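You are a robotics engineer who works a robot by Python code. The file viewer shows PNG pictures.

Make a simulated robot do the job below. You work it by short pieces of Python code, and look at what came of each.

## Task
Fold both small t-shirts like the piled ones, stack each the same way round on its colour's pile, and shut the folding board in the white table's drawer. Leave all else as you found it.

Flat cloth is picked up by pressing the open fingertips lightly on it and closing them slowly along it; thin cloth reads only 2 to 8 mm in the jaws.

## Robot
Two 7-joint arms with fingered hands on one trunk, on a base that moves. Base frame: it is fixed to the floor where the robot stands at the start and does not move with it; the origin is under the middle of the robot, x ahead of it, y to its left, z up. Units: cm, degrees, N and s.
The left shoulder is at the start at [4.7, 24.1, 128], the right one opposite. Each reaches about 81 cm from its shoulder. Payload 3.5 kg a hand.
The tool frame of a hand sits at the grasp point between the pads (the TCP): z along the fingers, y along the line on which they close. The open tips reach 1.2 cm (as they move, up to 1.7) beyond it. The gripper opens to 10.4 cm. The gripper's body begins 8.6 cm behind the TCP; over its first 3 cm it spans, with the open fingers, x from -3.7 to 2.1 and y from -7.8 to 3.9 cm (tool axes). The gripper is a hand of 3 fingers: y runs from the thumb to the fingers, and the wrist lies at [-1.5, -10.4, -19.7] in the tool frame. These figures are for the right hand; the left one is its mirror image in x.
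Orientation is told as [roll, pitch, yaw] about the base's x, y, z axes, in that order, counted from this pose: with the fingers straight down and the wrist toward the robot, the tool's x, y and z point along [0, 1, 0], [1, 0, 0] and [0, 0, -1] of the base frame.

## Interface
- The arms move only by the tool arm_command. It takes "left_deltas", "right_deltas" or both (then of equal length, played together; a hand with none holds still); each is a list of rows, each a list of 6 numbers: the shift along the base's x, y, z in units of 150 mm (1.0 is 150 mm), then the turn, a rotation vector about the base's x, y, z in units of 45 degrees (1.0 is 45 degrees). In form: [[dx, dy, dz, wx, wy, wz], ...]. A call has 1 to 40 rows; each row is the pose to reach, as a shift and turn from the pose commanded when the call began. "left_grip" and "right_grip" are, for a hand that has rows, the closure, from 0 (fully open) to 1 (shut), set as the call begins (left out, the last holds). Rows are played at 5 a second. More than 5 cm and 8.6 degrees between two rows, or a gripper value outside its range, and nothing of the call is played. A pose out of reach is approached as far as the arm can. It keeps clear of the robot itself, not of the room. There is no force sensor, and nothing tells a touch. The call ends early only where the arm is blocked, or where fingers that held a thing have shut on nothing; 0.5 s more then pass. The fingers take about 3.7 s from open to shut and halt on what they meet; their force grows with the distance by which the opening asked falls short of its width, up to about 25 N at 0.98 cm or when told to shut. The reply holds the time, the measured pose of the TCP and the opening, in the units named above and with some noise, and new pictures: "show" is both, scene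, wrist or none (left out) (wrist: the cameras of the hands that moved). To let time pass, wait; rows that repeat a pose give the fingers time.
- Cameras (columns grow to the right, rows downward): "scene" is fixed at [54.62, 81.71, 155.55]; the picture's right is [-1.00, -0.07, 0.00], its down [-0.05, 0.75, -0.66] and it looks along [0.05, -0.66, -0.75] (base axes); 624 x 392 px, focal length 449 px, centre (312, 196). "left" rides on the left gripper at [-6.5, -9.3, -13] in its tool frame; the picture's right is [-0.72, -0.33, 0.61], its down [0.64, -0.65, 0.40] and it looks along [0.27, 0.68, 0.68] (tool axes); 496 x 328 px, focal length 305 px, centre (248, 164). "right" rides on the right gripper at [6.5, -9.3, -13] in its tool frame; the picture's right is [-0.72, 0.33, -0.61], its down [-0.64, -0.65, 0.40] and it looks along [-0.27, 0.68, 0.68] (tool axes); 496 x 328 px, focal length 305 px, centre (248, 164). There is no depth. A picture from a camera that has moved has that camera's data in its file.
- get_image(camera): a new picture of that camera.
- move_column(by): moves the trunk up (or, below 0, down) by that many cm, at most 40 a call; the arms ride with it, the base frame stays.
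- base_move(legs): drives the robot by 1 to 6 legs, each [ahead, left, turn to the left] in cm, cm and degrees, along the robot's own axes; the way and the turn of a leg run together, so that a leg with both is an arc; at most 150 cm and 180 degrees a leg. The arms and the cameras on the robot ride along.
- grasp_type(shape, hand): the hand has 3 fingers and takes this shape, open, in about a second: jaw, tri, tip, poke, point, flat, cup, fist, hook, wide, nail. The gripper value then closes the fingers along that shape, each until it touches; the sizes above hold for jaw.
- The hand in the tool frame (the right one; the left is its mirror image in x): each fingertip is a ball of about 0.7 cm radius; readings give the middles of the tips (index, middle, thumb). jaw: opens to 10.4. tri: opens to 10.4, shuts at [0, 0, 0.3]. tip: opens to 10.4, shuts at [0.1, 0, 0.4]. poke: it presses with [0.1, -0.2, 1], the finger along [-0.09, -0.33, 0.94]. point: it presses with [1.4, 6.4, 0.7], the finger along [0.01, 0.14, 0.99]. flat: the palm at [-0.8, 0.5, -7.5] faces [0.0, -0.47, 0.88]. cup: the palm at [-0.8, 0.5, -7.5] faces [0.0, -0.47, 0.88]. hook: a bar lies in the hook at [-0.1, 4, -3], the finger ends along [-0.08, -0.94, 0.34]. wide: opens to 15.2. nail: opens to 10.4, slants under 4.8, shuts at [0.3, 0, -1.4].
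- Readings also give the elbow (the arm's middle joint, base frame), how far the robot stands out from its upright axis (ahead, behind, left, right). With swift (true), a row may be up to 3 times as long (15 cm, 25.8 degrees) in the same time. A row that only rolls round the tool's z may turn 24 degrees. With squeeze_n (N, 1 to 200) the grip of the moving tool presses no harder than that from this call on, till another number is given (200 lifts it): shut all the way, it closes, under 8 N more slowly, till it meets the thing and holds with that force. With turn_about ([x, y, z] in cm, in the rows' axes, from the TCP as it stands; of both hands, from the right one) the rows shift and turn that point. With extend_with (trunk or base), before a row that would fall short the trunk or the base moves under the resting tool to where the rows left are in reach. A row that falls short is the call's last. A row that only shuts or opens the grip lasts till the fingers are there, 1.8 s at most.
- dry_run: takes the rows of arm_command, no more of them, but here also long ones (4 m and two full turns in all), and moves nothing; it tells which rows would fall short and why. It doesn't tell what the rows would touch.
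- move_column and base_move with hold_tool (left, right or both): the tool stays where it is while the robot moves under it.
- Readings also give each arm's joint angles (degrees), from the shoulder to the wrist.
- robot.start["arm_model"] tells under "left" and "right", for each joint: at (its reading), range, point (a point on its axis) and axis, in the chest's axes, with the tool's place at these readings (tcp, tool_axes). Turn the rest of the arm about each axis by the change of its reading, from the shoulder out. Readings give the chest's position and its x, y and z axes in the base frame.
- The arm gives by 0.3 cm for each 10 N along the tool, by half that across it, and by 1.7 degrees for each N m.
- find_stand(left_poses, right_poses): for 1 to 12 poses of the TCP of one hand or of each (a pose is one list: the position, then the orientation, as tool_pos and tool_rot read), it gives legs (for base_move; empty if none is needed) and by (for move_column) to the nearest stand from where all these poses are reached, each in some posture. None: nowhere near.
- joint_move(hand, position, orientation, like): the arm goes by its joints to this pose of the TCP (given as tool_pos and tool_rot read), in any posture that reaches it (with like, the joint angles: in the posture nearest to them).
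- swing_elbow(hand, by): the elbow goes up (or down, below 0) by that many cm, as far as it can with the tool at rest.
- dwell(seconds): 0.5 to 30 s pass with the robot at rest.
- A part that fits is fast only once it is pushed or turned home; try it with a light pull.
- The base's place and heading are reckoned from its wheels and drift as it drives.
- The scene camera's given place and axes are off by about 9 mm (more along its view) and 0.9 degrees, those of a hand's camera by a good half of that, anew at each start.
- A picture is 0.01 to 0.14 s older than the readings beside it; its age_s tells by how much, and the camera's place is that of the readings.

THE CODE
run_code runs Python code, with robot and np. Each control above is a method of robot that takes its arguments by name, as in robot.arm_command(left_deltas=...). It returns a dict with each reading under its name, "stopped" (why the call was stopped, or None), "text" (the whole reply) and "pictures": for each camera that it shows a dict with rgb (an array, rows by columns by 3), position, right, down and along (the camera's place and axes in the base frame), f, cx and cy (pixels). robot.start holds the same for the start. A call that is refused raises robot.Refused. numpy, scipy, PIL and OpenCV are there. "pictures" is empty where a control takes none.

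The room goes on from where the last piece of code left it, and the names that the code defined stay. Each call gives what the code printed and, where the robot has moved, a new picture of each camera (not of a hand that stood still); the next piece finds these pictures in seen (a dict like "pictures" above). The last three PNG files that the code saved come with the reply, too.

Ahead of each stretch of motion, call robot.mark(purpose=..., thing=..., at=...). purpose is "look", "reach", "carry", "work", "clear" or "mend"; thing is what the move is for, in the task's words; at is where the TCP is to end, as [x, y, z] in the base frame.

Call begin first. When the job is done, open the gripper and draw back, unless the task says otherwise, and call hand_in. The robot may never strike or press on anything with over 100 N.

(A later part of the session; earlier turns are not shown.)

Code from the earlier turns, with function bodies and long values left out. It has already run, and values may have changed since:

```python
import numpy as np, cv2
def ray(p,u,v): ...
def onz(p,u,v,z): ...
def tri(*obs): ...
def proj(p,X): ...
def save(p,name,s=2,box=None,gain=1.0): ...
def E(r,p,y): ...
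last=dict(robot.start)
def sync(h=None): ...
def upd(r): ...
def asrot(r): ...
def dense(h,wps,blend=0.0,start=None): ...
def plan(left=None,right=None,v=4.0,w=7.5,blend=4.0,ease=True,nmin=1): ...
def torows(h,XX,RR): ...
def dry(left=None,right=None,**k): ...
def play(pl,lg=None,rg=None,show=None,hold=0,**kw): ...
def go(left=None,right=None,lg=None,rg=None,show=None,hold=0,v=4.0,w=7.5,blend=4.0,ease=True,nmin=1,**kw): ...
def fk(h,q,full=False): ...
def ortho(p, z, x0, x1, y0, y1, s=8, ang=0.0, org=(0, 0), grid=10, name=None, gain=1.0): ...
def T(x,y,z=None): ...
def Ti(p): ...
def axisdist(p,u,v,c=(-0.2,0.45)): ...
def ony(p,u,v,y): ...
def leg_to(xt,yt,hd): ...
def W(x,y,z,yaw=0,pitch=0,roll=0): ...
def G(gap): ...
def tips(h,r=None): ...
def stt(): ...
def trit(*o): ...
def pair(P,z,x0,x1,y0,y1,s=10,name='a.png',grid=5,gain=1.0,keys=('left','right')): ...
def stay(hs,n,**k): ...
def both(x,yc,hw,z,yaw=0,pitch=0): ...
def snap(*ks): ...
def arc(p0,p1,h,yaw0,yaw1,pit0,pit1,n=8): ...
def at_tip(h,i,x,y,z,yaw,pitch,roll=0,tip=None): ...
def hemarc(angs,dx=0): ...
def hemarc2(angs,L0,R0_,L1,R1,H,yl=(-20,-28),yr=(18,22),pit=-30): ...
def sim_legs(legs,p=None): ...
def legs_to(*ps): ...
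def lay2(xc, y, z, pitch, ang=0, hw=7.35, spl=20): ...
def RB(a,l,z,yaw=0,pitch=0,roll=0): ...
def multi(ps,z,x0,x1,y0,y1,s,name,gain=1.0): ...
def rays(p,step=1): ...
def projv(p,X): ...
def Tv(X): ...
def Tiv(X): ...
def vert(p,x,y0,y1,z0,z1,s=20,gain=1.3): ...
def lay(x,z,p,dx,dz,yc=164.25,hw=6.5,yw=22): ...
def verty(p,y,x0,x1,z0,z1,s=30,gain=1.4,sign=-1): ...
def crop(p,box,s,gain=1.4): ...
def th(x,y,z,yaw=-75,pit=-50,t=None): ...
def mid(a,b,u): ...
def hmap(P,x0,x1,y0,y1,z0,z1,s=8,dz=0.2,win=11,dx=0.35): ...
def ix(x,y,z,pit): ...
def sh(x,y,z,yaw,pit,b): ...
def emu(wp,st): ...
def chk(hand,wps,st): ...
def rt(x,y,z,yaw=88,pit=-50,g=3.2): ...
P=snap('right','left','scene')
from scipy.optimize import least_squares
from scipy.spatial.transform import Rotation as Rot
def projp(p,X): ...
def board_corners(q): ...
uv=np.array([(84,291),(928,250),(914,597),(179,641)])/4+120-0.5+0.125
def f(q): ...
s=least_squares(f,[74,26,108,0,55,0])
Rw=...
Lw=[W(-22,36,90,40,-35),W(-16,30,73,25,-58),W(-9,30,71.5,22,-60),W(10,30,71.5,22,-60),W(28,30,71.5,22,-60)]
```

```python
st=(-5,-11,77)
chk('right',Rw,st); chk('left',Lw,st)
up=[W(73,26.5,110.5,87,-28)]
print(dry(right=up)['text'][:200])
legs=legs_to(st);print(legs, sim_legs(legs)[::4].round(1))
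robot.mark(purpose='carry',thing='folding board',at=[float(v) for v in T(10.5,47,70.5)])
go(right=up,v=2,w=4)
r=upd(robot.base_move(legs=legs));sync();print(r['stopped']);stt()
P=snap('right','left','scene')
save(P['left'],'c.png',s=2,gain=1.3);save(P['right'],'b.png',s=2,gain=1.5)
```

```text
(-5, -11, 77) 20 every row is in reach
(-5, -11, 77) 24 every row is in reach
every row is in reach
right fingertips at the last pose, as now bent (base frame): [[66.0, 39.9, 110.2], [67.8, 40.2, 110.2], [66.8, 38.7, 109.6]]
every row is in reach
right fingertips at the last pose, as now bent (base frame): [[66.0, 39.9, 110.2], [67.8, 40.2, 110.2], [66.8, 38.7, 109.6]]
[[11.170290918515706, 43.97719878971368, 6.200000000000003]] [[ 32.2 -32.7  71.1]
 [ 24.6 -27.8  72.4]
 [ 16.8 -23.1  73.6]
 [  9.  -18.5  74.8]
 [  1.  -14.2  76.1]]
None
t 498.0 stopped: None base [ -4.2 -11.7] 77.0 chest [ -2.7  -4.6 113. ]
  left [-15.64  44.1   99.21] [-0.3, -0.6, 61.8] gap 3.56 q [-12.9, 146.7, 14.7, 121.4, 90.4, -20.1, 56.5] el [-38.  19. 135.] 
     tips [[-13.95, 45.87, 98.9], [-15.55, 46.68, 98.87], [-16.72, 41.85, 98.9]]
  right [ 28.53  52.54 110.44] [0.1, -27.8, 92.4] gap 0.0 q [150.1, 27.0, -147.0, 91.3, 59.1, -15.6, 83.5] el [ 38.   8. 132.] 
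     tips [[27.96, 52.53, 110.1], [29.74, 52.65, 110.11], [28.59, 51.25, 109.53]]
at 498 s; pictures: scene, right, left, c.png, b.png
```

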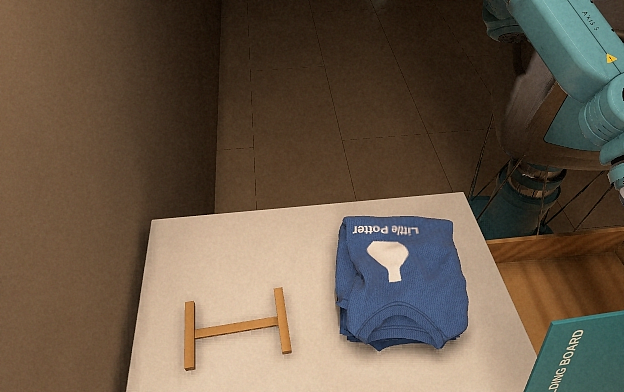

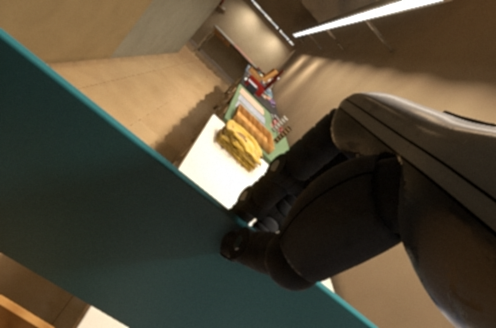

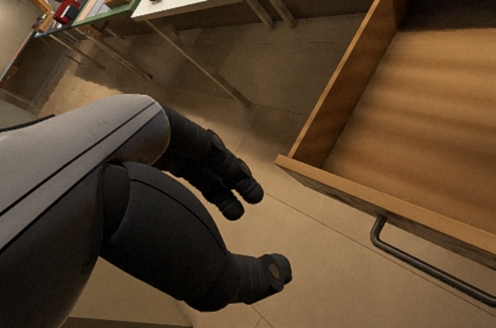

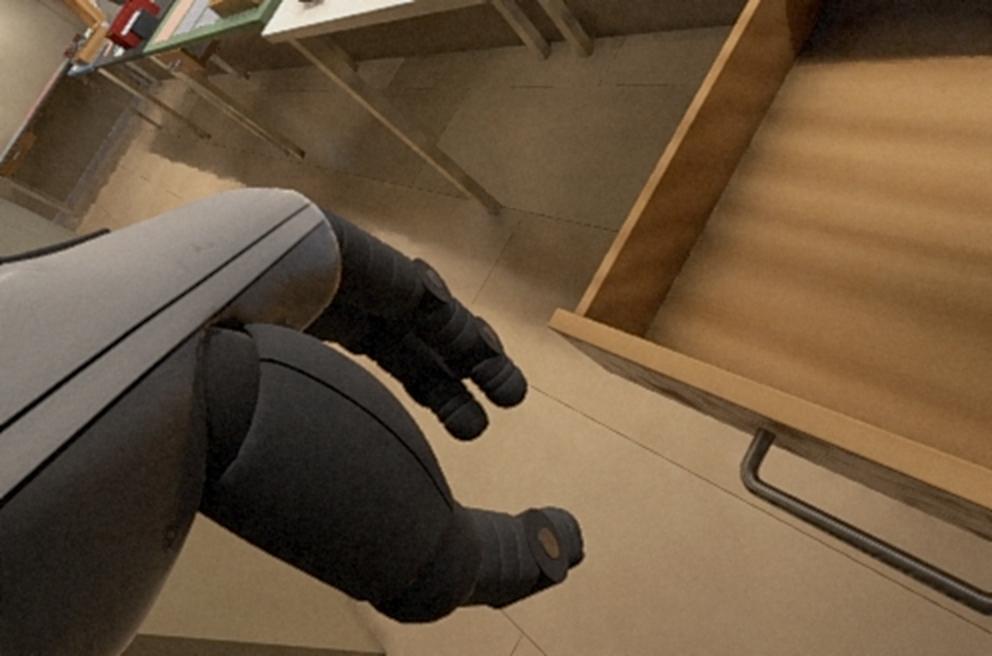

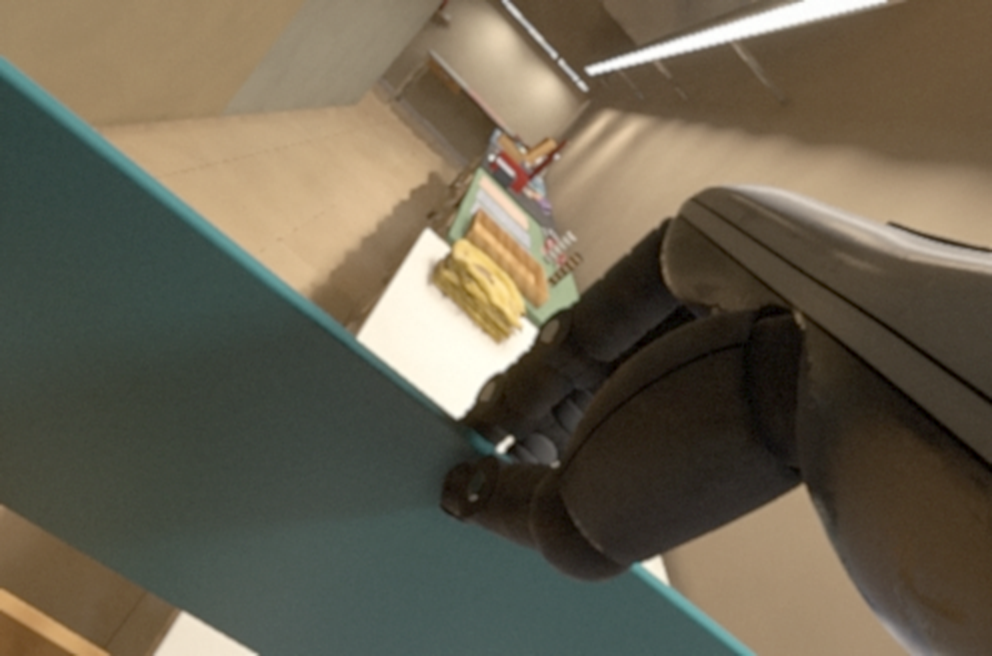

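```python
def oz(p,u,v,z,s=2): return Ti(onz(p,u/s-0.25,v/s-0.25,z)).round(2)
L=P['left'];R_=P['right']
print('front outer top',oz(L,549,325,76.5),oz(L,760,414,76.5),oz(L,990,512,76.5))
print('front inner top',oz(L,556,308,76.5),oz(L,760,376,76.5),oz(L,990,470,76.5))
print('left wall inner top',oz(L,586,316,75),oz(L,760,0,75))
print('floor left',oz(L,645,335,67.3),oz(L,798,58,67.3))
print('handle',oz(L,750,478,71.9),oz(L,985,602,71.9))
print('table edge (right cam)',oz(R_,180,611,80),oz(R_,152,655,80),oz(R_,357,338,80),oz(R_,428,228,80))
print('wall top (right cam)',oz(R_,0,592,75),oz(R_,108,655,75))
multi([L,R_,P['scene']],76.5,-20,35,15,70,9,'a.png',1.3)
```

```text
front outer top [-7.68 66.26 76.5 ] [-8.1  47.95 76.5 ] [-8.39 36.79 76.5 ]
front inner top [-6.16 66.49 76.5 ] [-5.94 48.97 76.5 ] [-6.57 37.4  76.5 ]
left wall inner top [-5.61 64.57 75.  ] [25.44 64.36 75.  ]
floor left [-3.62 64.11 67.3 ] [26.05 63.55 67.3 ]
handle [-11.37  48.67  71.9 ] [-11.82  36.1   71.9 ]
table edge (right cam) [29.   67.71 80.  ] [29.04 64.4  80.  ] [ 28.88 114.93  80.  ] [ 28.64 187.28  80.  ]
wall top (right cam) [19.92 66.25 75.  ] [27.49 66.43 75.  ]
at 498 s; pictures: a.png
```

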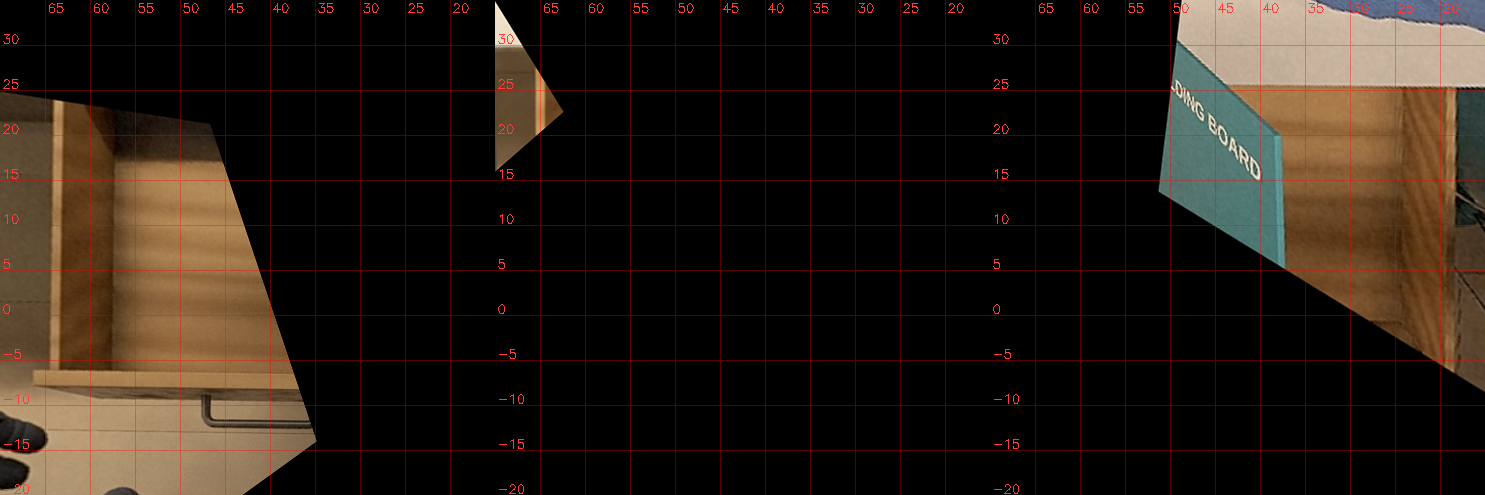

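```python
w1=[W(15,57.5,106,91.3,-28),W(12,58.7,101,91,-28),W(12,58.8,96.5,91,-28)]
print(dry(right=w1)['text'][:200])
robot.mark(purpose='carry',thing='folding board',at=[float(v) for v in T(12,47.2,70.2)])
go(right=w1,v=2.6,w=5,blend=3)
stt()
P=snap('right','left','scene')
save(P['left'],'c.png',s=2,gain=1.3);save(P['right'],'b.png',s=2,gain=1.5)
```

```text
every row is in reach
right fingertips at the last pose, as now bent (base frame): [[-0.1, 59.9, 96.2], [1.7, 60.3, 96.2], [0.8, 58.7, 95.6]]
every row is in reach
right fingertips at the last pose, as now bent (base frame): [[-0.1, 59.9, 96.2], [1.7, 60.3, 96.2], [0.8, 58.7, 95.6]]
t 501.4 stopped: None base [ -4.2 -11.7] 77.0 chest [ -2.7  -4.6 112.9]
  left [-15.67  44.11  99.2 ] [-0.3, -0.6, 61.8] gap 3.56 q [-12.7, 146.7, 14.7, 121.4, 90.7, -20.1, 56.2] el [-38.  19. 135.] 
     tips [[-13.98, 45.87, 98.89], [-15.58, 46.69, 98.86], [-16.75, 41.86, 98.89]]
  right [11.99 58.73 96.54] [0.3, -28.2, 91.1] gap 0.0 q [113.1, 11.6, -115.6, 76.8, 33.3, -42.0, 92.0] el [ 31.  20. 117.] 
     tips [[11.42, 58.73, 96.2], [13.06, 58.77, 96.27], [12.02, 57.44, 95.62]]
at 501 s; pictures: scene, right, c.png, b.png
```

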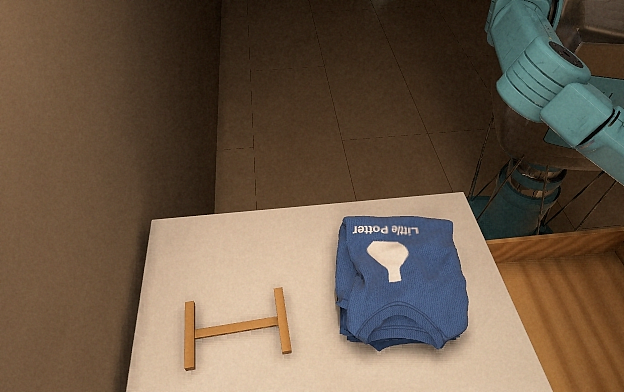

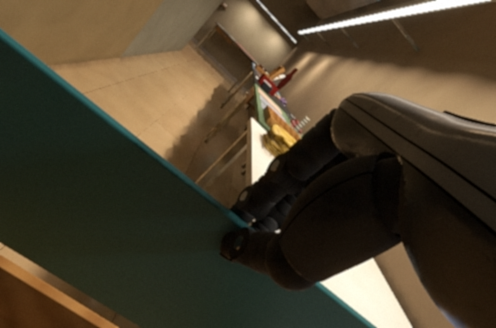

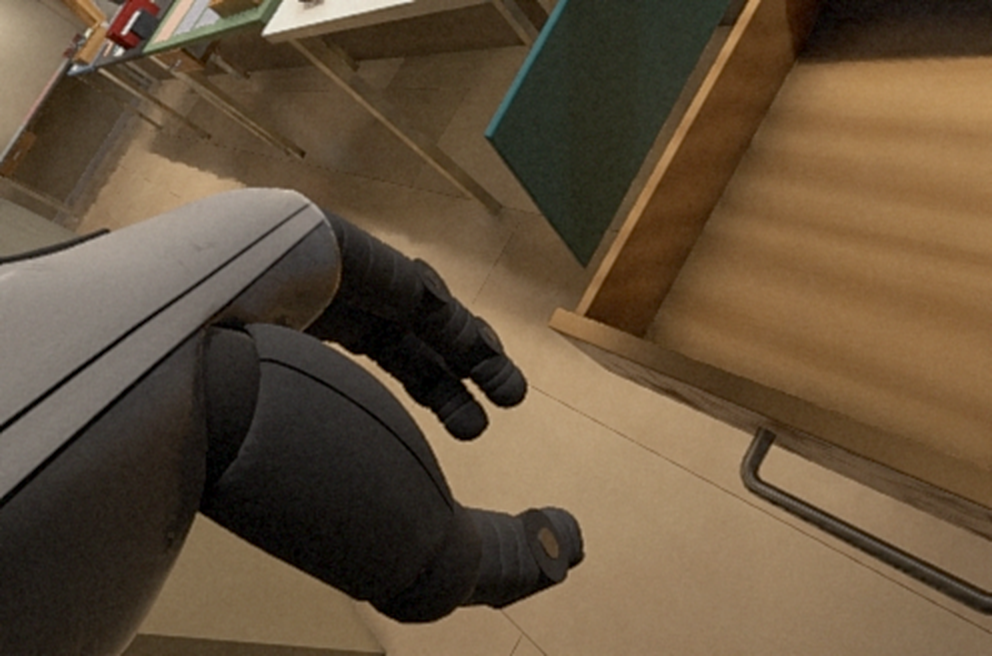

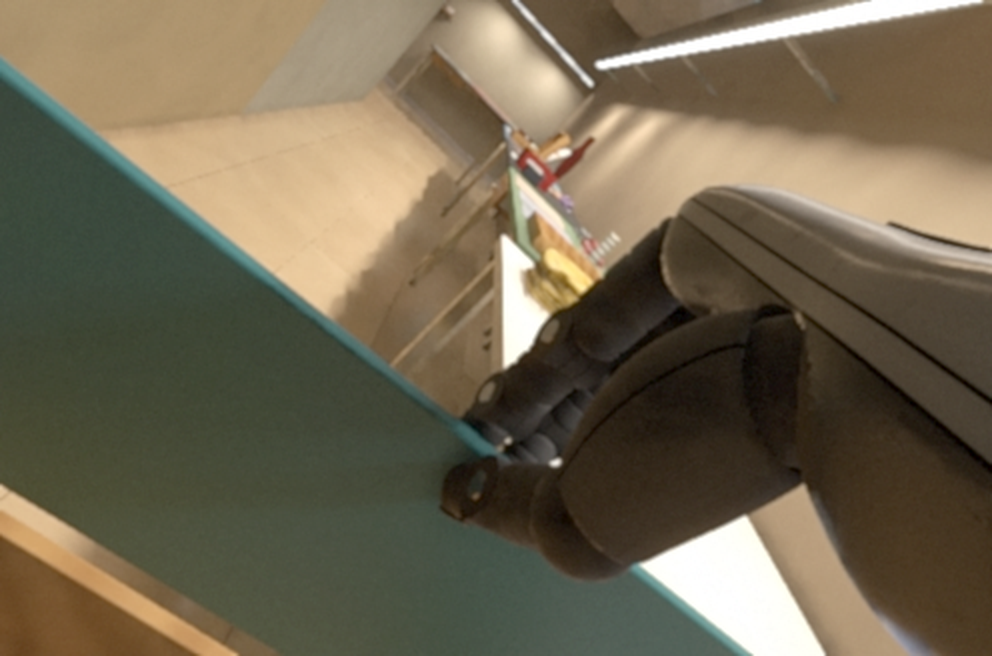

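```python
L=P['left'];R_=P['right']
def linres(p,A,B,uv):
    a=projp(p,T(*A));b=projp(p,T(*B));d=(b-a)/np.linalg.norm(b-a);n=np.array([-d[1],d[0]])
    return [(np.array(u)/2-0.25-a)@n for u in uv]
def f(q):
    c=board_corners(q)
    r=list(projp(L,T(*c[1]))-(np.array([486,135])/2-.25))+list(projp(L,T(*c[2]))-(np.array([586,268])/2-.25))
    r+=linres(L,c[1],c[0],[(556,0)])+linres(L,c[2],c[3],[(733,0)])
    r+=linres(R_,c[1],c[0],[(0,58),(750,655)])+linres(R_,c[2],c[3],[(0,483),(280,655)])
    return r
s=least_squares(f,[11.5,58,97.4,0,75,0]);print(s.x.round(2),np.round(s.fun,1));print(np.round(board_corners(s.x),1))
print('table edge',oz(R_,497,236,80),oz(R_,503,370,80))
print('wall top R',oz(R_,0,513,75),oz(R_,236,655,75),oz(R_,0,530,75),oz(R_,205,655,75))
```

```text
[10.65 55.86 97.99 -5.72 69.23 -5.12] [-3.3 -2.3 -5.4 -2.2  1.8  7.1 -2.6  0.2 -2.5 -3. ]
[[25.8 55.6 98.5]
 [-4.5 56.1 97.5]
 [-3.9 62.1 81.5]
 [26.4 61.6 82.5]]
table edge [ 26.3  178.53  80.  ] [ 28.43 112.46  80.  ]
wall top R [ 1.9  66.49 75.  ] [14.67 66.67 75.  ] [ 2.46 65.82 75.  ] [13.26 65.84 75.  ]
at 501 s; pictures: none, as the robot has not moved
```

```python
print(oz(L,586,268,80.8),oz(L,486,135,97.3))
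X=12.3
w2=[W(X,58.6,86,91,-28),W(X,58.2,83.2,91,-28),W(X,54.3,81.6,91,-30),W(X,51.2,79.1,91,-32)]
w3=[W(X,48.8,75.9,91,-34),W(X,47.3,72.1,91,-35),W(X,47.0,70.3,91,-35)]
print(dry(right=w2+w3)['text'][:100])
go(right=w2,v=1.6,w=4,blend=1.5)
stt()
P=snap('right','left','scene')
save(P['left'],'c.png',s=2,gain=1.3);save(P['right'],'b.png',s=2,gain=1.5)
```

```text
[-3.74 61.71 80.8 ] [-4.57 55.76 97.3 ]
every row is in reach
right fingertips at the last pose, as now bent (base frame): [[2.5, 48.4, 70.0], [4.1, 48.7, 70.0], [3.3, 47.3, 69.3]]
every row is in reach
right fingertips at the last pose, as now bent (base frame): [[2.5, 48.4, 70.0
t 505.8 stopped: None base [ -4.2 -11.7] 77.0 chest [ -2.7  -4.6 112.9]
  left [-15.69  44.08  99.22] [-0.3, -0.6, 61.8] gap 3.56 q [-12.8, 146.8, 14.7, 121.4, 90.6, -20.0, 56.4] el [-38.  19. 135.] 
     tips [[-13.99, 45.84, 98.91], [-15.6, 46.66, 98.88], [-16.77, 41.83, 98.91]]
  right [12.22 51.18 79.15] [-0.2, -32.0, 91.4] gap 0.0 q [89.4, 16.6, -117.3, 86.0, -5.8, -55.0, 113.5] el [ 34.  18. 105.] 
     tips [[11.55, 51.02, 78.8], [13.31, 51.14, 78.8], [12.15, 49.88, 77.98]]
at 506 s; pictures: scene, right, c.png, b.png
```

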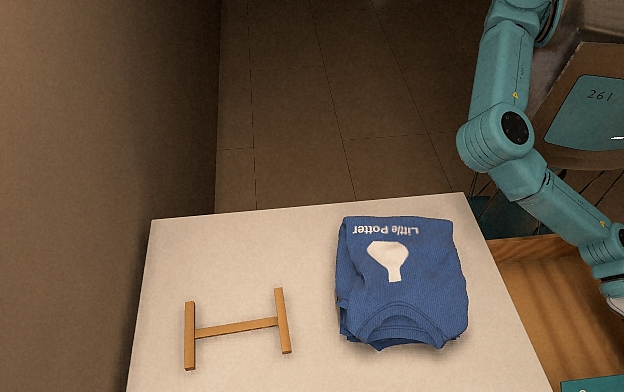

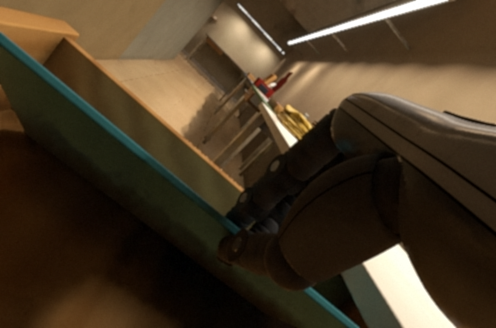

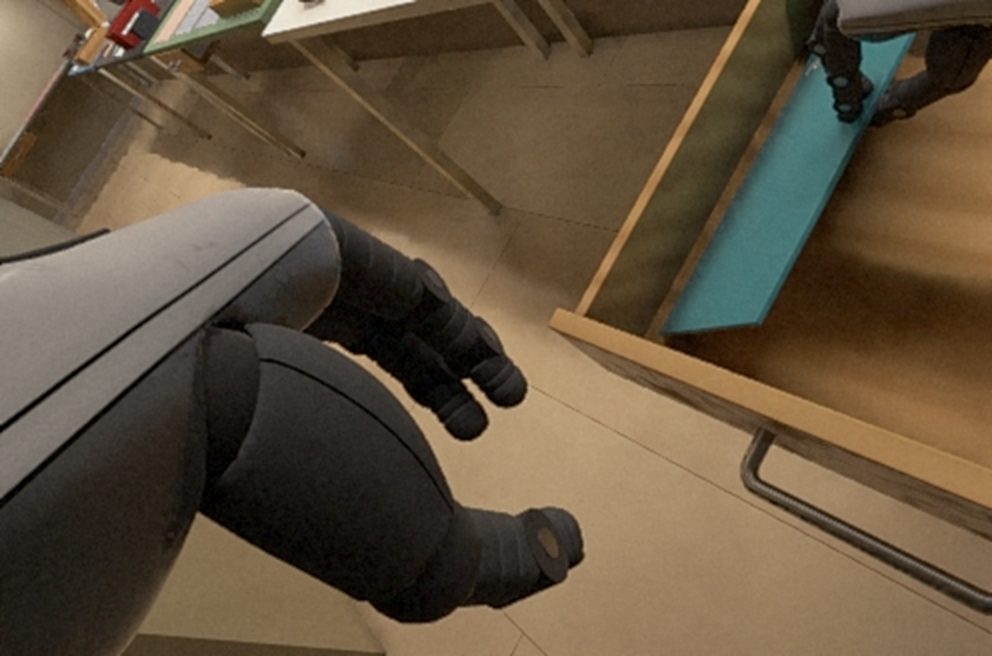

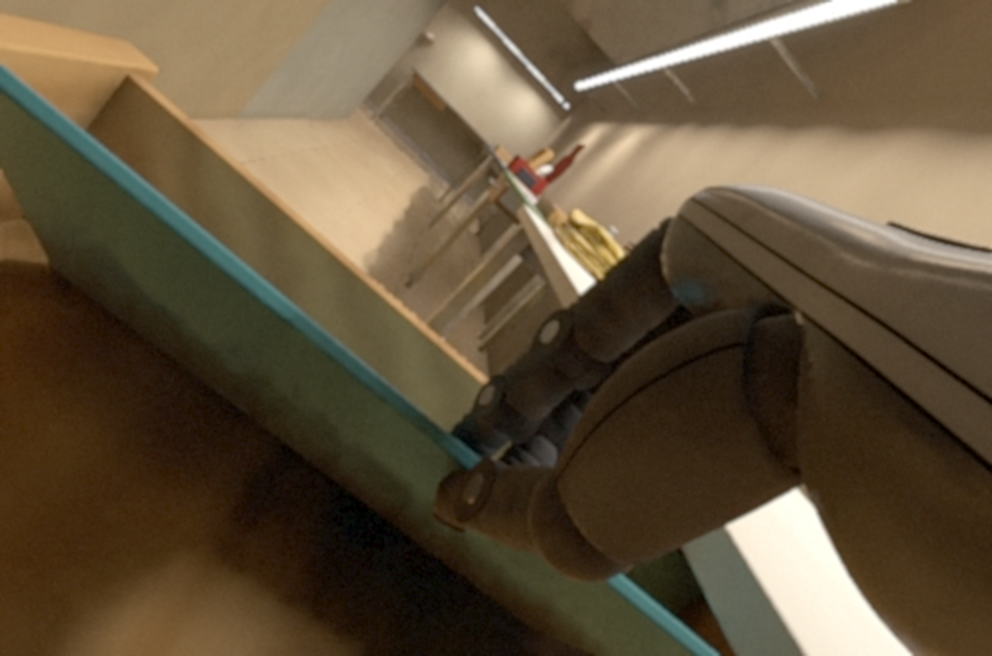

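```python
print(oz(P['left'],665,333,67.5),oz(P['left'],760,322,79.6))
go(right=w3,v=1.4,w=4,blend=1.5)
stt()
P=snap('right','left','scene')
save(P['left'],'c.png',s=2,gain=1.3);save(P['right'],'b.png',s=2,gain=1.8)
```

```text
[-2.95 62.25 67.5 ] [-3.74 48.96 79.6 ]
t 508.3 stopped: None base [ -4.2 -11.7] 77.0 chest [ -2.7  -4.6 113. ]
  left [-15.68  44.12  99.19] [-0.3, -0.6, 61.8] gap 3.56 q [-12.8, 146.8, 14.7, 121.4, 90.5, -20.0, 56.5] el [-38.  19. 135.] 
     tips [[-13.98, 45.88, 98.88], [-15.59, 46.7, 98.85], [-16.76, 41.87, 98.88]]
  right [12.27 46.94 70.19] [-0.1, -34.9, 91.1] gap 0.0 q [76.3, 14.9, -120.9, 79.7, -22.9, -59.9, 124.6] el [32. 16. 99.] 
     tips [[11.75, 46.57, 69.88], [13.32, 46.67, 69.86], [12.5, 46.18, 69.45]]
at 508 s; pictures: scene, right, c.png, b.png
```

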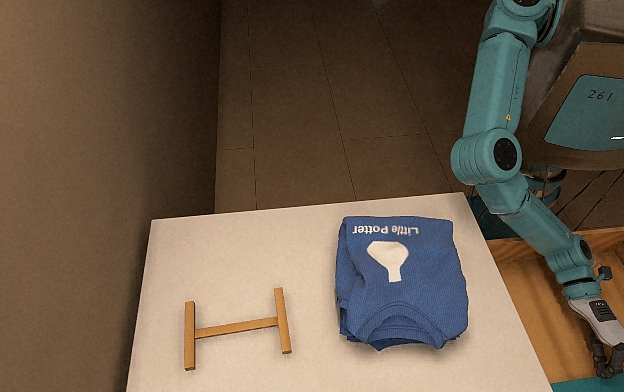

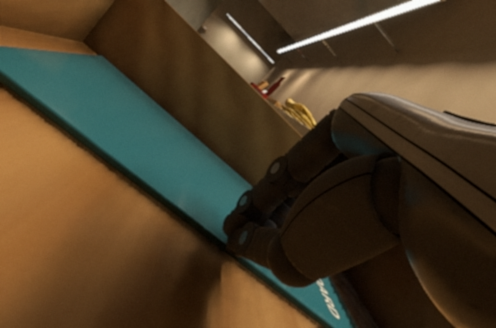

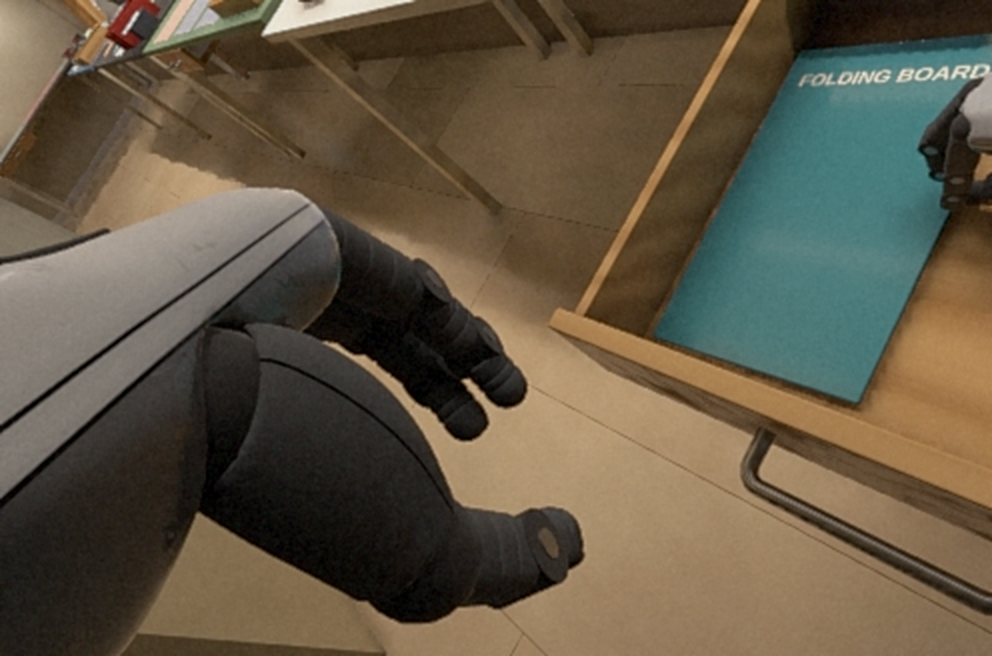

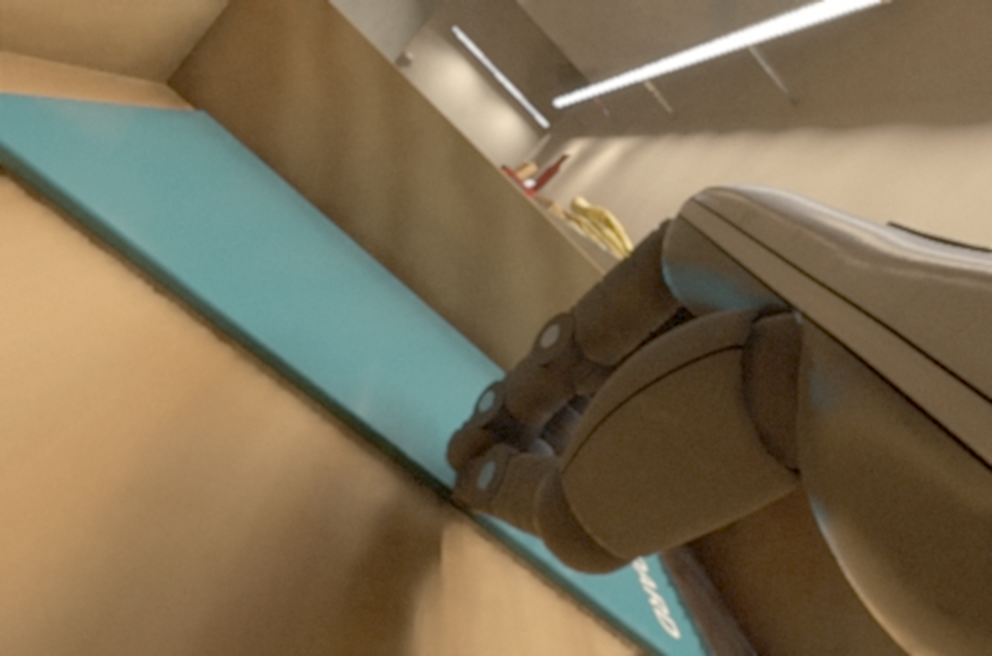

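```python
L=P['left']
print('board',oz(L,655,338,67.7),oz(L,858,401,67.7),oz(L,800,50,67.7))
Ro=[W(12.3,45,78,91,-32),W(15,38,92,88,-25),W(24,27,103,82,-15)]
for yw,yy in ((10,30),(15,30),(20,30),(15,28)):
    Lp=[W(-19,38,89,42,-32),W(-17,yy-1,75,yw+6,-56),W(-12.5,yy,71.7,yw,-60)]
    print(yw,yy,dry(left=Lp,right=Ro)['text'].split('\n')[0][:200])
    chk('left',Lp+[W(27.5,yy,71.7,yw,-60)],(-4.2,-11.7,77))
```

```text
board [-3.73 62.78 67.7 ] [-3.27 46.32 67.7 ] [26.53 63.5  67.7 ]
right hand would fall short: row 15, 16, 17 (row 15: joint 4 at its end (1 is at the shoulder); short by 3.8 cm and 2.0 degrees; the last pose is in reach with the trunk moved by -15.0 cm; with extend_with the robot looks for a place from which the rows are in reach)
left fingertips at the last pose, as now bent (base frame): [[-16.4, 27.0, 73.6], [-17.1, 28.5, 73.6], [-19.0, 26.6, 69.4]]
right fingertips at the last pose, as now bent (base frame): [[17.9, 30.5, 102.8], [19.4, 30.7, 102.8], [18.6, 30.1, 102.7]]
10 30 right hand would fall short: row 15, 16, 17 (row 15: joint 4 at its end (1 is at the shoulder); short by 3.8 cm and 2.0 degrees; the last pose is in reach with the trunk moved by -15.0 cm; with extend
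(-4.2, -11.7, 77) 24 left hand would fall short: row 19, 20, 21, 22, 23, 24 (row 19: the arm would meet the other arm; short by 1.7 cm and 0.0 degrees; the last pose is in reach with the trunk moved by -15.0 cm; with extend_with the robot looks for a place from which the rows are 
right hand would fall short: row 14, 15, 16 (row 14: joint 4 at its end (1 is at the shoulder); short by 3.7 cm and 2.0 degrees; the last pose is in reach with the trunk moved by -15.0 cm; with extend_with the robot looks for a place from which the rows are in reach)
left fingertips at the last pose, as now bent (base frame): [[-16.4, 27.1, 73.6], [-17.2, 28.6, 73.6], [-18.9, 26.5, 69.4]]
right fingertips at the last pose, as now bent (base frame): [[17.9, 30.5, 102.8], [19.4, 30.7, 102.8], [18.6, 30.1, 102.7]]
15 30 right hand would fall short: row 14, 15, 16 (row 14: joint 4 at its end (1 is at the shoulder); short by 3.7 cm and 2.0 degrees; the last pose is in reach with the trunk moved by -15.0 cm; with extend
(-4.2, -11.7, 77) 23 left hand would fall short: row 18, 19, 20, 21, 22, 23 (row 18: the arm would meet the other arm; short by 1.2 cm and 0.0 degrees; the last pose is in reach with the trunk moved by -15.0 cm; with extend_with the robot looks for a place from which the rows are 
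right hand would fall short: row 14, 15, 16 (row 14: joint 4 at its end (1 is at the shoulder); short by 3.8 cm and 2.0 degrees; the last pose is in reach with the trunk moved by -15.0 cm; with extend_with the robot looks for a place from which the rows are in reach)
left fingertips at the last pose, as now bent (base frame): [[-16.4, 27.2, 73.6], [-17.4, 28.7, 73.6], [-18.9, 26.5, 69.4]]
right fingertips at the last pose, as now bent (base frame): [[17.9, 30.5, 102.8], [19.4, 30.7, 102.8], [18.6, 30.1, 102.7]]
20 30 right hand would fall short: row 14, 15, 16 (row 14: joint 4 at its end (1 is at the shoulder); short by 3.8 cm and 2.0 degrees; the last pose is in reach with the trunk moved by -15.0 cm; with extend
(-4.2, -11.7, 77) 23 left hand would fall short: row 18, 19, 20, 21, 22, 23 (row 18: the arm would meet the other arm; short by 1.2 cm and 0.0 degrees; the last pose is in reach with the trunk moved by -20.0 cm; with extend_with the robot looks for a place from which the rows are 
right hand would fall short: row 14, 15, 16 (row 14: joint 4 at its end (1 is at the shoulder); short by 3.6 cm and 2.0 degrees; the last pose is in reach with the trunk moved by -15.0 cm; with extend_with the robot looks for a place from which the rows are in reach)
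left fingertips at the last pose, as now bent (base frame): [[-16.0, 25.1, 73.6], [-16.8, 26.6, 73.6], [-18.6, 24.6, 69.4]]
right fingertips at the last pose, as now bent (base frame): [[17.9, 30.5, 102.8], [19.4, 30.7, 102.8], [18.6, 30.1, 102.7]]
15 28 right hand would fall short: row 14, 15, 16 (row 14: joint 4 at its end (1 is at the shoulder); short by 3.6 cm and 2.0 degrees; the last pose is in reach with the trunk moved by -15.0 cm; with extend
(-4.2, -11.7, 77) 23 left hand would fall short: row 18, 19, 20, 21, 22, 23 (row 18: the arm would meet the other arm; short by 1.2 cm and 0.0 degrees; another posture of the arm reaches the last pose; with extend_with the robot looks for a place from which the rows are in reach)
at 508 s; pictures: scene
```

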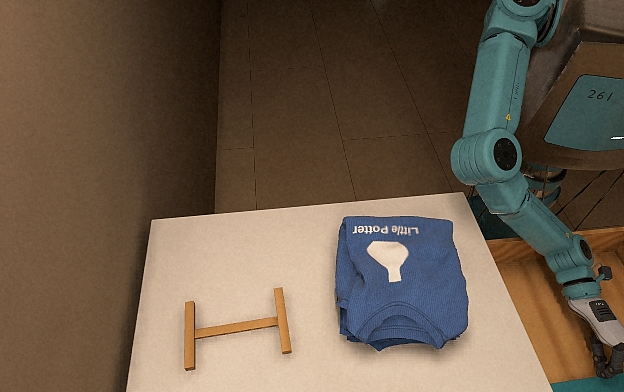

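```python
Ro=[W(12.3,46,79,91,-32),W(15,45,93,88,-22),W(31,43,104,80,-8)]
for yw,yy in ((10,30),(15,30)):
    Lp=[W(-19,38,89,42,-32),W(-17,yy-1,75,yw+6,-56),W(-12.5,yy,71.7,yw,-60)]
    pl=plan(left=Lp,right=Ro)
    XL,RL=pl['left'];XR,RR=pl['right'];n=len(XL)
    ex=np.array([T(x,yy,71.7) for x in np.linspace(-9,28,12)])
    XL2=np.vstack([XL,ex]);RL2=Rot.concatenate([RL]+[RL[-1:]]*12);XR2=np.vstack([XR]+[XR[-1:]]*12);RR2=Rot.concatenate([RR]+[RR[-1:]]*12)
    r=robot.dry_run(left_deltas=torows('left',XL2,RL2),right_deltas=torows('right',XR2,RR2));print(yw,yy,n,r['text'].split('\n')[0][:300])
```

```text
10 30 17 every row is in reach
15 30 16 every row is in reach
at 508 s; pictures: scene
```

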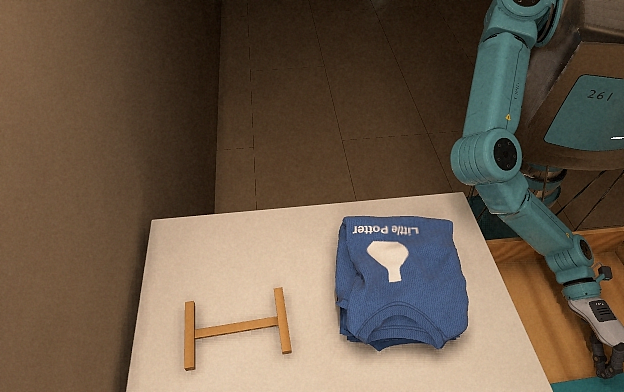

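```python
robot.mark(purpose='clear',thing='folding board',at=[float(v) for v in T(31,43,104)])
go(right=Ro,rg=0.0,v=4,w=7)
robot.mark(purpose='reach',thing="white table's drawer",at=[float(v) for v in T(-11.5,30,71.7)])
Lp=[W(-19,38,89,42,-32),W(-17,29,75,16,-56),W(-11.5,30,71.7,10,-60)]
r=dry(left=Lp);assert 'short' not in r['text']
go(left=Lp,lg=1.0,v=3.5,w=7)
stt()
P=snap('right','left','scene')
save(P['left'],'c.png',s=2,gain=1.4);save(P['right'],'b.png',s=2,gain=1.2)
```

```text
every row is in reach
left fingertips at the last pose, as now bent (base frame): [[-15.4, 27.1, 73.6], [-16.1, 28.7, 73.6], [-18.0, 26.8, 69.4]]
t 515.5 stopped: None base [ -4.2 -11.7] 77.0 chest [ -2.7  -4.6 112.9]
  left [-11.62  29.9   71.68] [-0.3, -60.2, 10.5] gap 0.0 q [10.5, 46.6, -40.7, 81.5, -9.9, 58.3, 40.1] el [-45.   9.  90.] 
     tips [[-10.93, 29.3, 71.81], [-11.33, 30.98, 71.82], [-11.78, 29.97, 71.11]]
  right [ 30.95  42.96 103.96] [0.2, -8.2, 80.0] gap 9.84 q [130.5, 48.1, -110.5, 104.6, 70.7, -60.1, 60.9] el [ 46.   6. 122.] 
     tips [[31.26, 48.33, 104.3], [32.98, 48.58, 104.4], [29.97, 37.24, 102.93]]
at 516 s; pictures: scene, right, left, c.png, b.png
```

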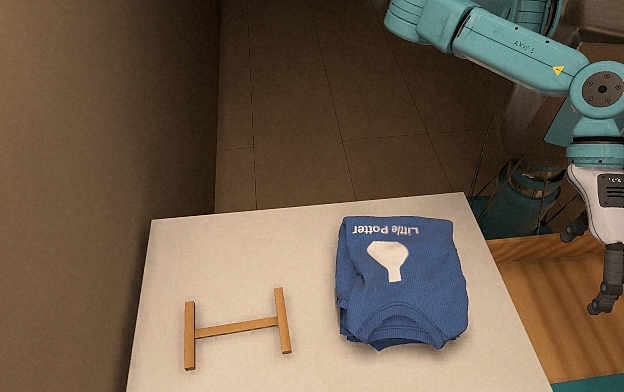

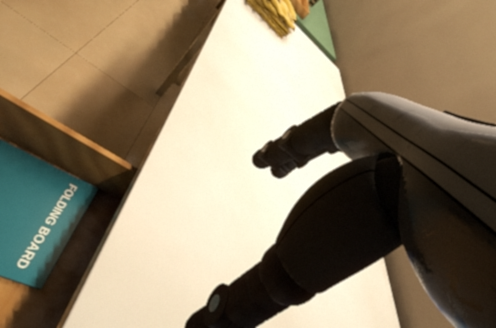

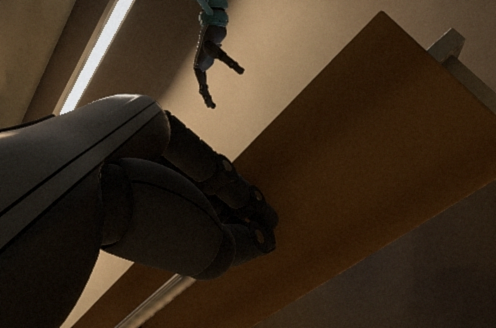

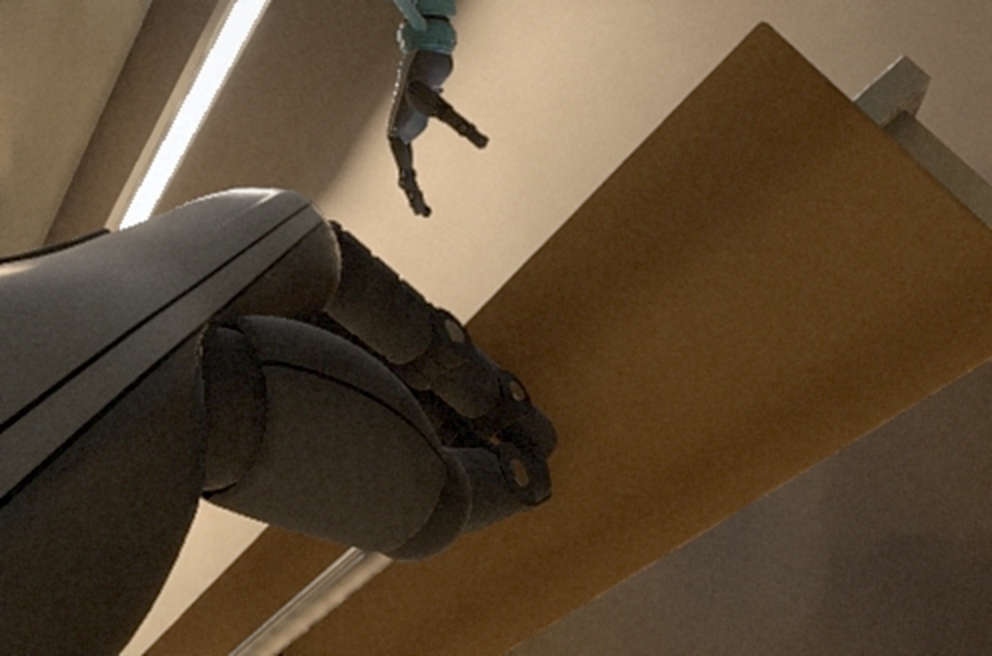

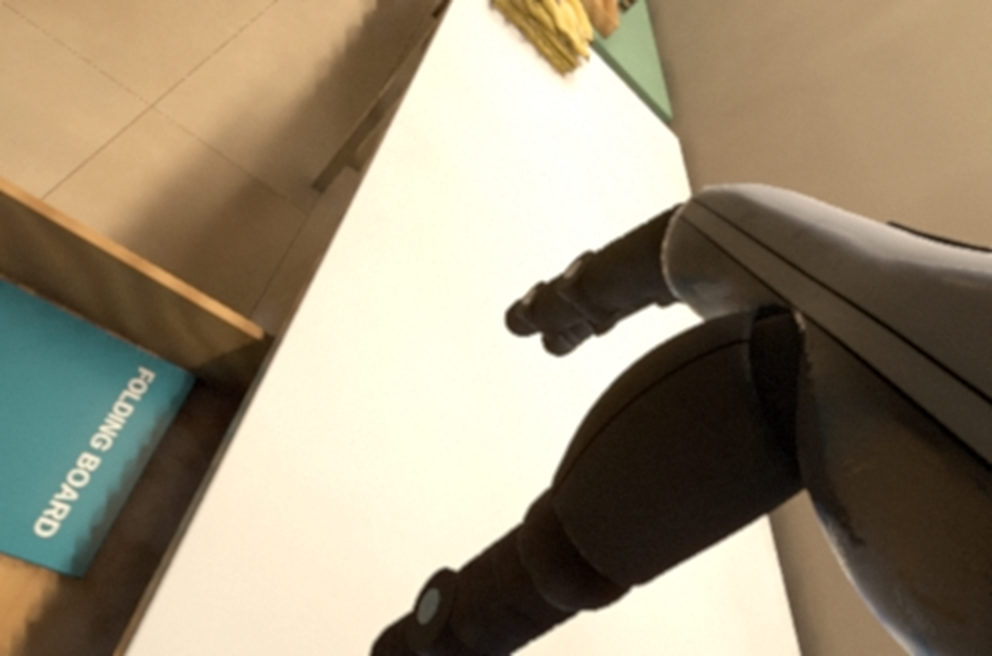

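```python
R_=P['right']
print('edge',oz(R_,132,655,80),oz(R_,300,303,80),oz(R_,450,0,80))
pw=[W(23,30,71.7,10,-60)]
r=dry(left=pw);assert 'short' not in r['text']
robot.mark(purpose='work',thing="white table's drawer",at=[float(v) for v in T(27.8,30,71.7)])
try:
    go(left=pw,v=[0.8,1.6,2.2,2.2,2.2,2.2,2.2,2.2,2.0,1.5],w=5)
except RuntimeError as e: print(e)
stt()
P=snap('right','left','scene')
save(P['left'],'c.png',s=2,gain=1.4);save(P['right'],'b.png',s=2,gain=1.2)
```

```text
edge [29.37 41.43 80.  ] [28.9  66.33 80.  ] [ 28.25 140.97  80.  ]
every row is in reach
left fingertips at the last pose, as now bent (base frame): [[17.6, 33.3, 71.8], [16.8, 34.9, 71.8], [16.6, 33.8, 71.1]]
t 520.2 stopped: None base [ -4.2 -11.7] 77.0 chest [ -2.8  -4.6 112.9]
  left [22.42 29.91 71.82] [-0.2, -60.0, 10.2] gap 0.24 q [31.6, 0.8, -54.8, 57.6, -20.4, 33.6, 36.0] el [-21.  14.  85.] 
     tips [[22.56, 29.17, 71.7], [22.47, 31.05, 71.81], [22.16, 30.08, 70.92]]
  right [ 30.86  42.94 104.01] [0.2, -8.2, 80.0] gap 9.84 q [130.6, 48.1, -110.5, 104.6, 70.7, -60.1, 60.9] el [ 46.   6. 122.] 
     tips [[31.18, 48.3, 104.35], [32.9, 48.56, 104.45], [29.88, 37.22, 102.98]]
at 520 s; pictures: scene, left, c.png, b.png
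```

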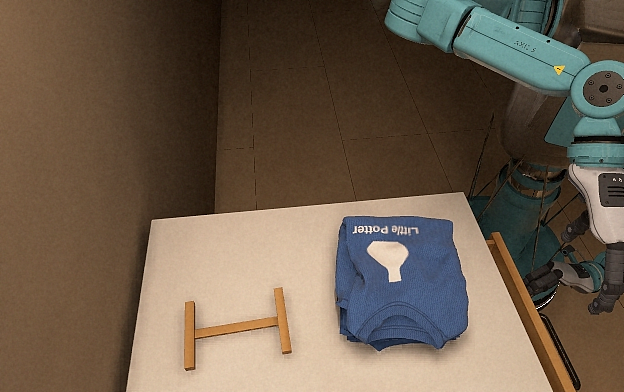

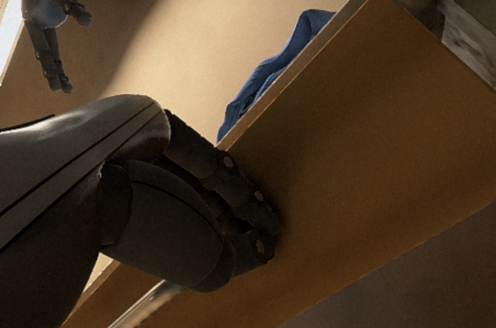

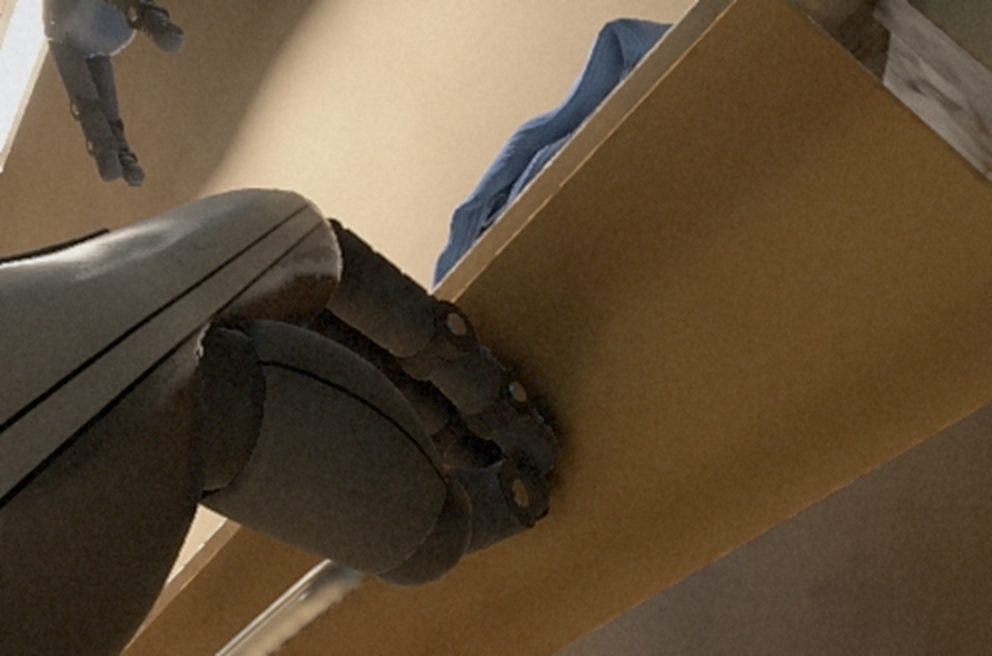

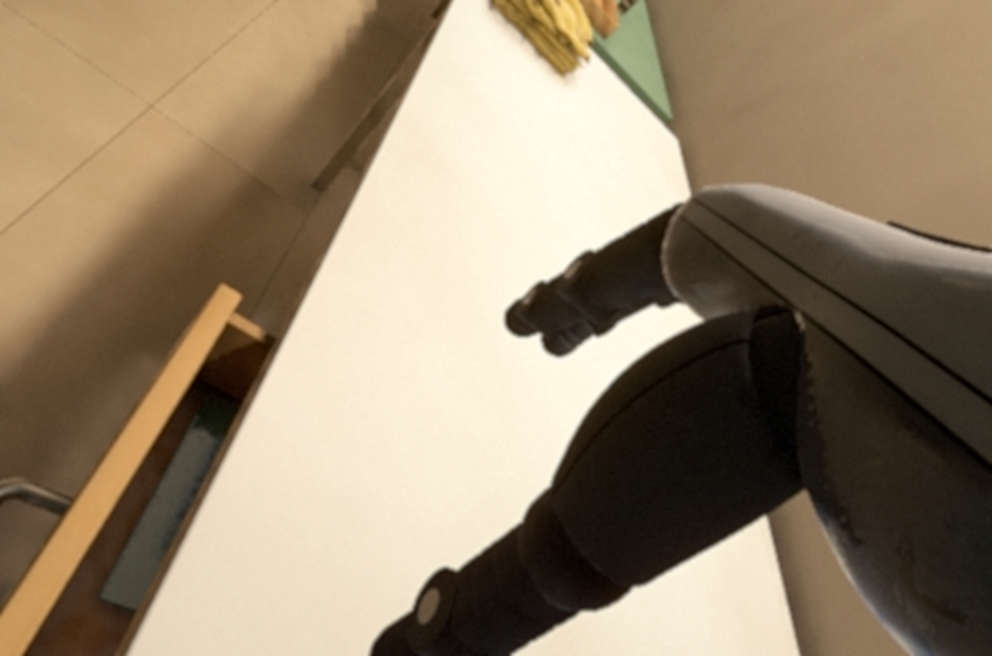

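```python
R_=P['right']
print('front outer',oz(R_,221,283,76.5),oz(R_,0,614,76.5),'inner',oz(R_,242,296,76.5),oz(R_,29,655,76.5))
print('handle',oz(R_,8,487,71.9))
S0=robot.start['pictures']['scene'];S=P['scene']
a=np.hstack([S0['rgb'][180:392,440:624],S['rgb'][180:392,440:624]])
save(a,'a.png',s=4,gain=1.4)
```

```text
front outer [23.49 67.04 76.5 ] [23.58 42.18 76.5 ] inner [25.27 67.01 76.5 ] [25.66 40.96 76.5 ]
handle [20.23 49.33 71.9 ]
at 520 s; pictures: a.png
```

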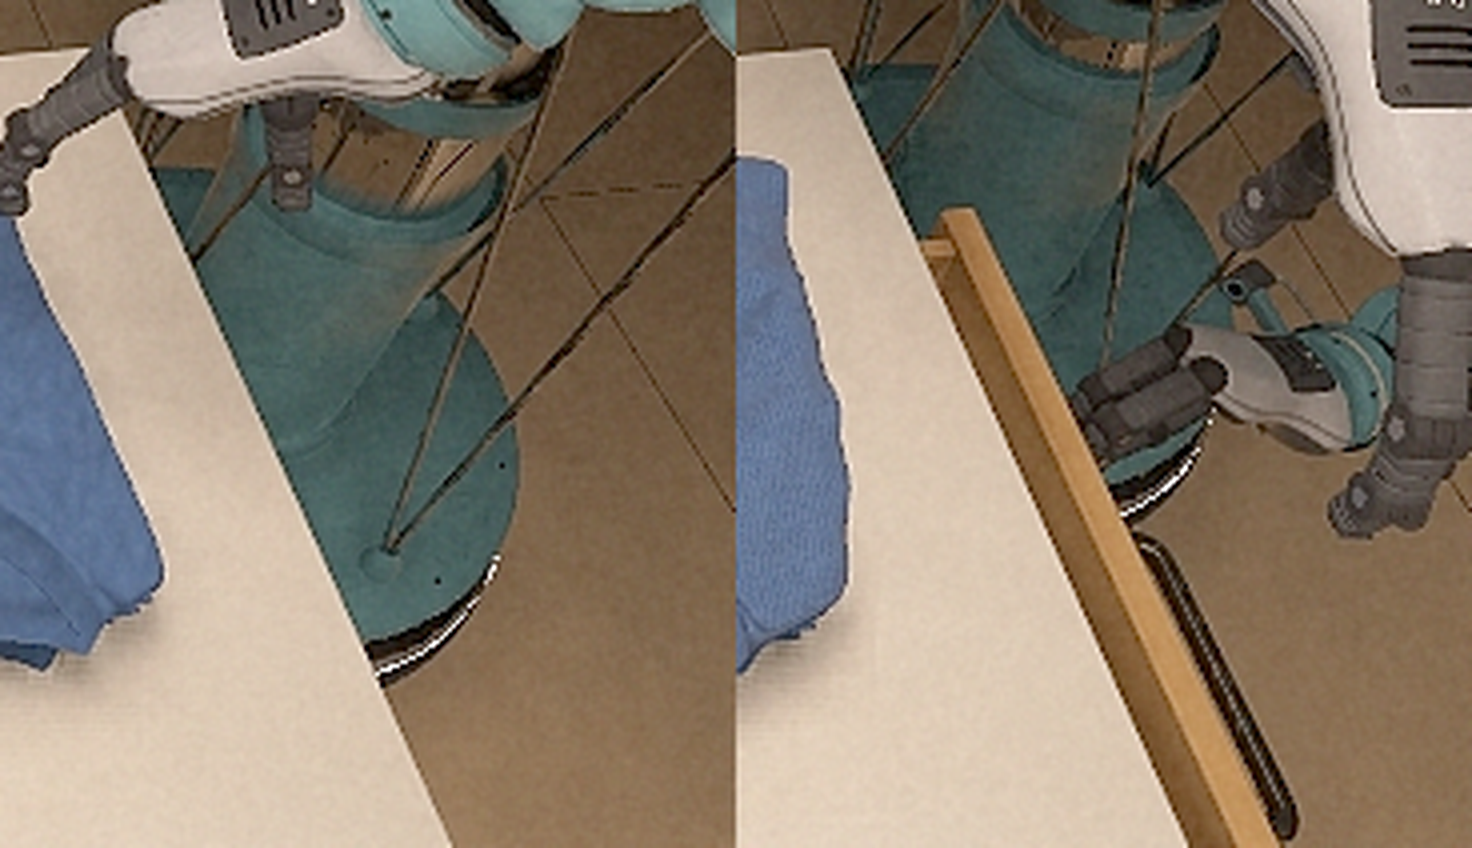

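```python
pw=[W(29.3,30,71.7,10,-60)]
r=dry(left=pw);assert 'short' not in r['text']
try:
    go(left=pw,v=[1.3,1.3,0.9,0.5],w=5)
except RuntimeError as e: print(e)
stt()
P=snap('right','left','scene')
save(P['left'],'c.png',s=2,gain=1.4);save(P['right'],'b.png',s=2,gain=1.2)
```

```text
every row is in reach
left fingertips at the last pose, as now bent (base frame): [[23.3, 34.3, 71.6], [22.8, 36.0, 71.7], [22.7, 35.0, 70.8]]
t 522.4 stopped: None base [ -4.2 -11.7] 77.0 chest [ -2.9  -4.7 113. ]
  left [28.32 29.95 71.88] [-0.1, -60.4, 10.3] gap 0.36 q [40.6, -11.4, -62.6, 36.1, -4.2, 39.0, 24.7] el [-14.  16.  88.] 
     tips [[28.32, 29.41, 71.57], [28.16, 31.07, 71.72], [27.92, 30.1, 70.9]]
  right [ 30.72  42.91 104.07] [0.1, -8.3, 80.1] gap 9.84 q [130.4, 48.1, -110.5, 104.5, 70.5, -60.0, 60.9] el [ 46.   6. 122.] 
     tips [[31.03, 48.27, 104.41], [32.75, 48.53, 104.52], [29.75, 37.19, 103.03]]
at 522 s; pictures: scene, left, c.png, b.png
```

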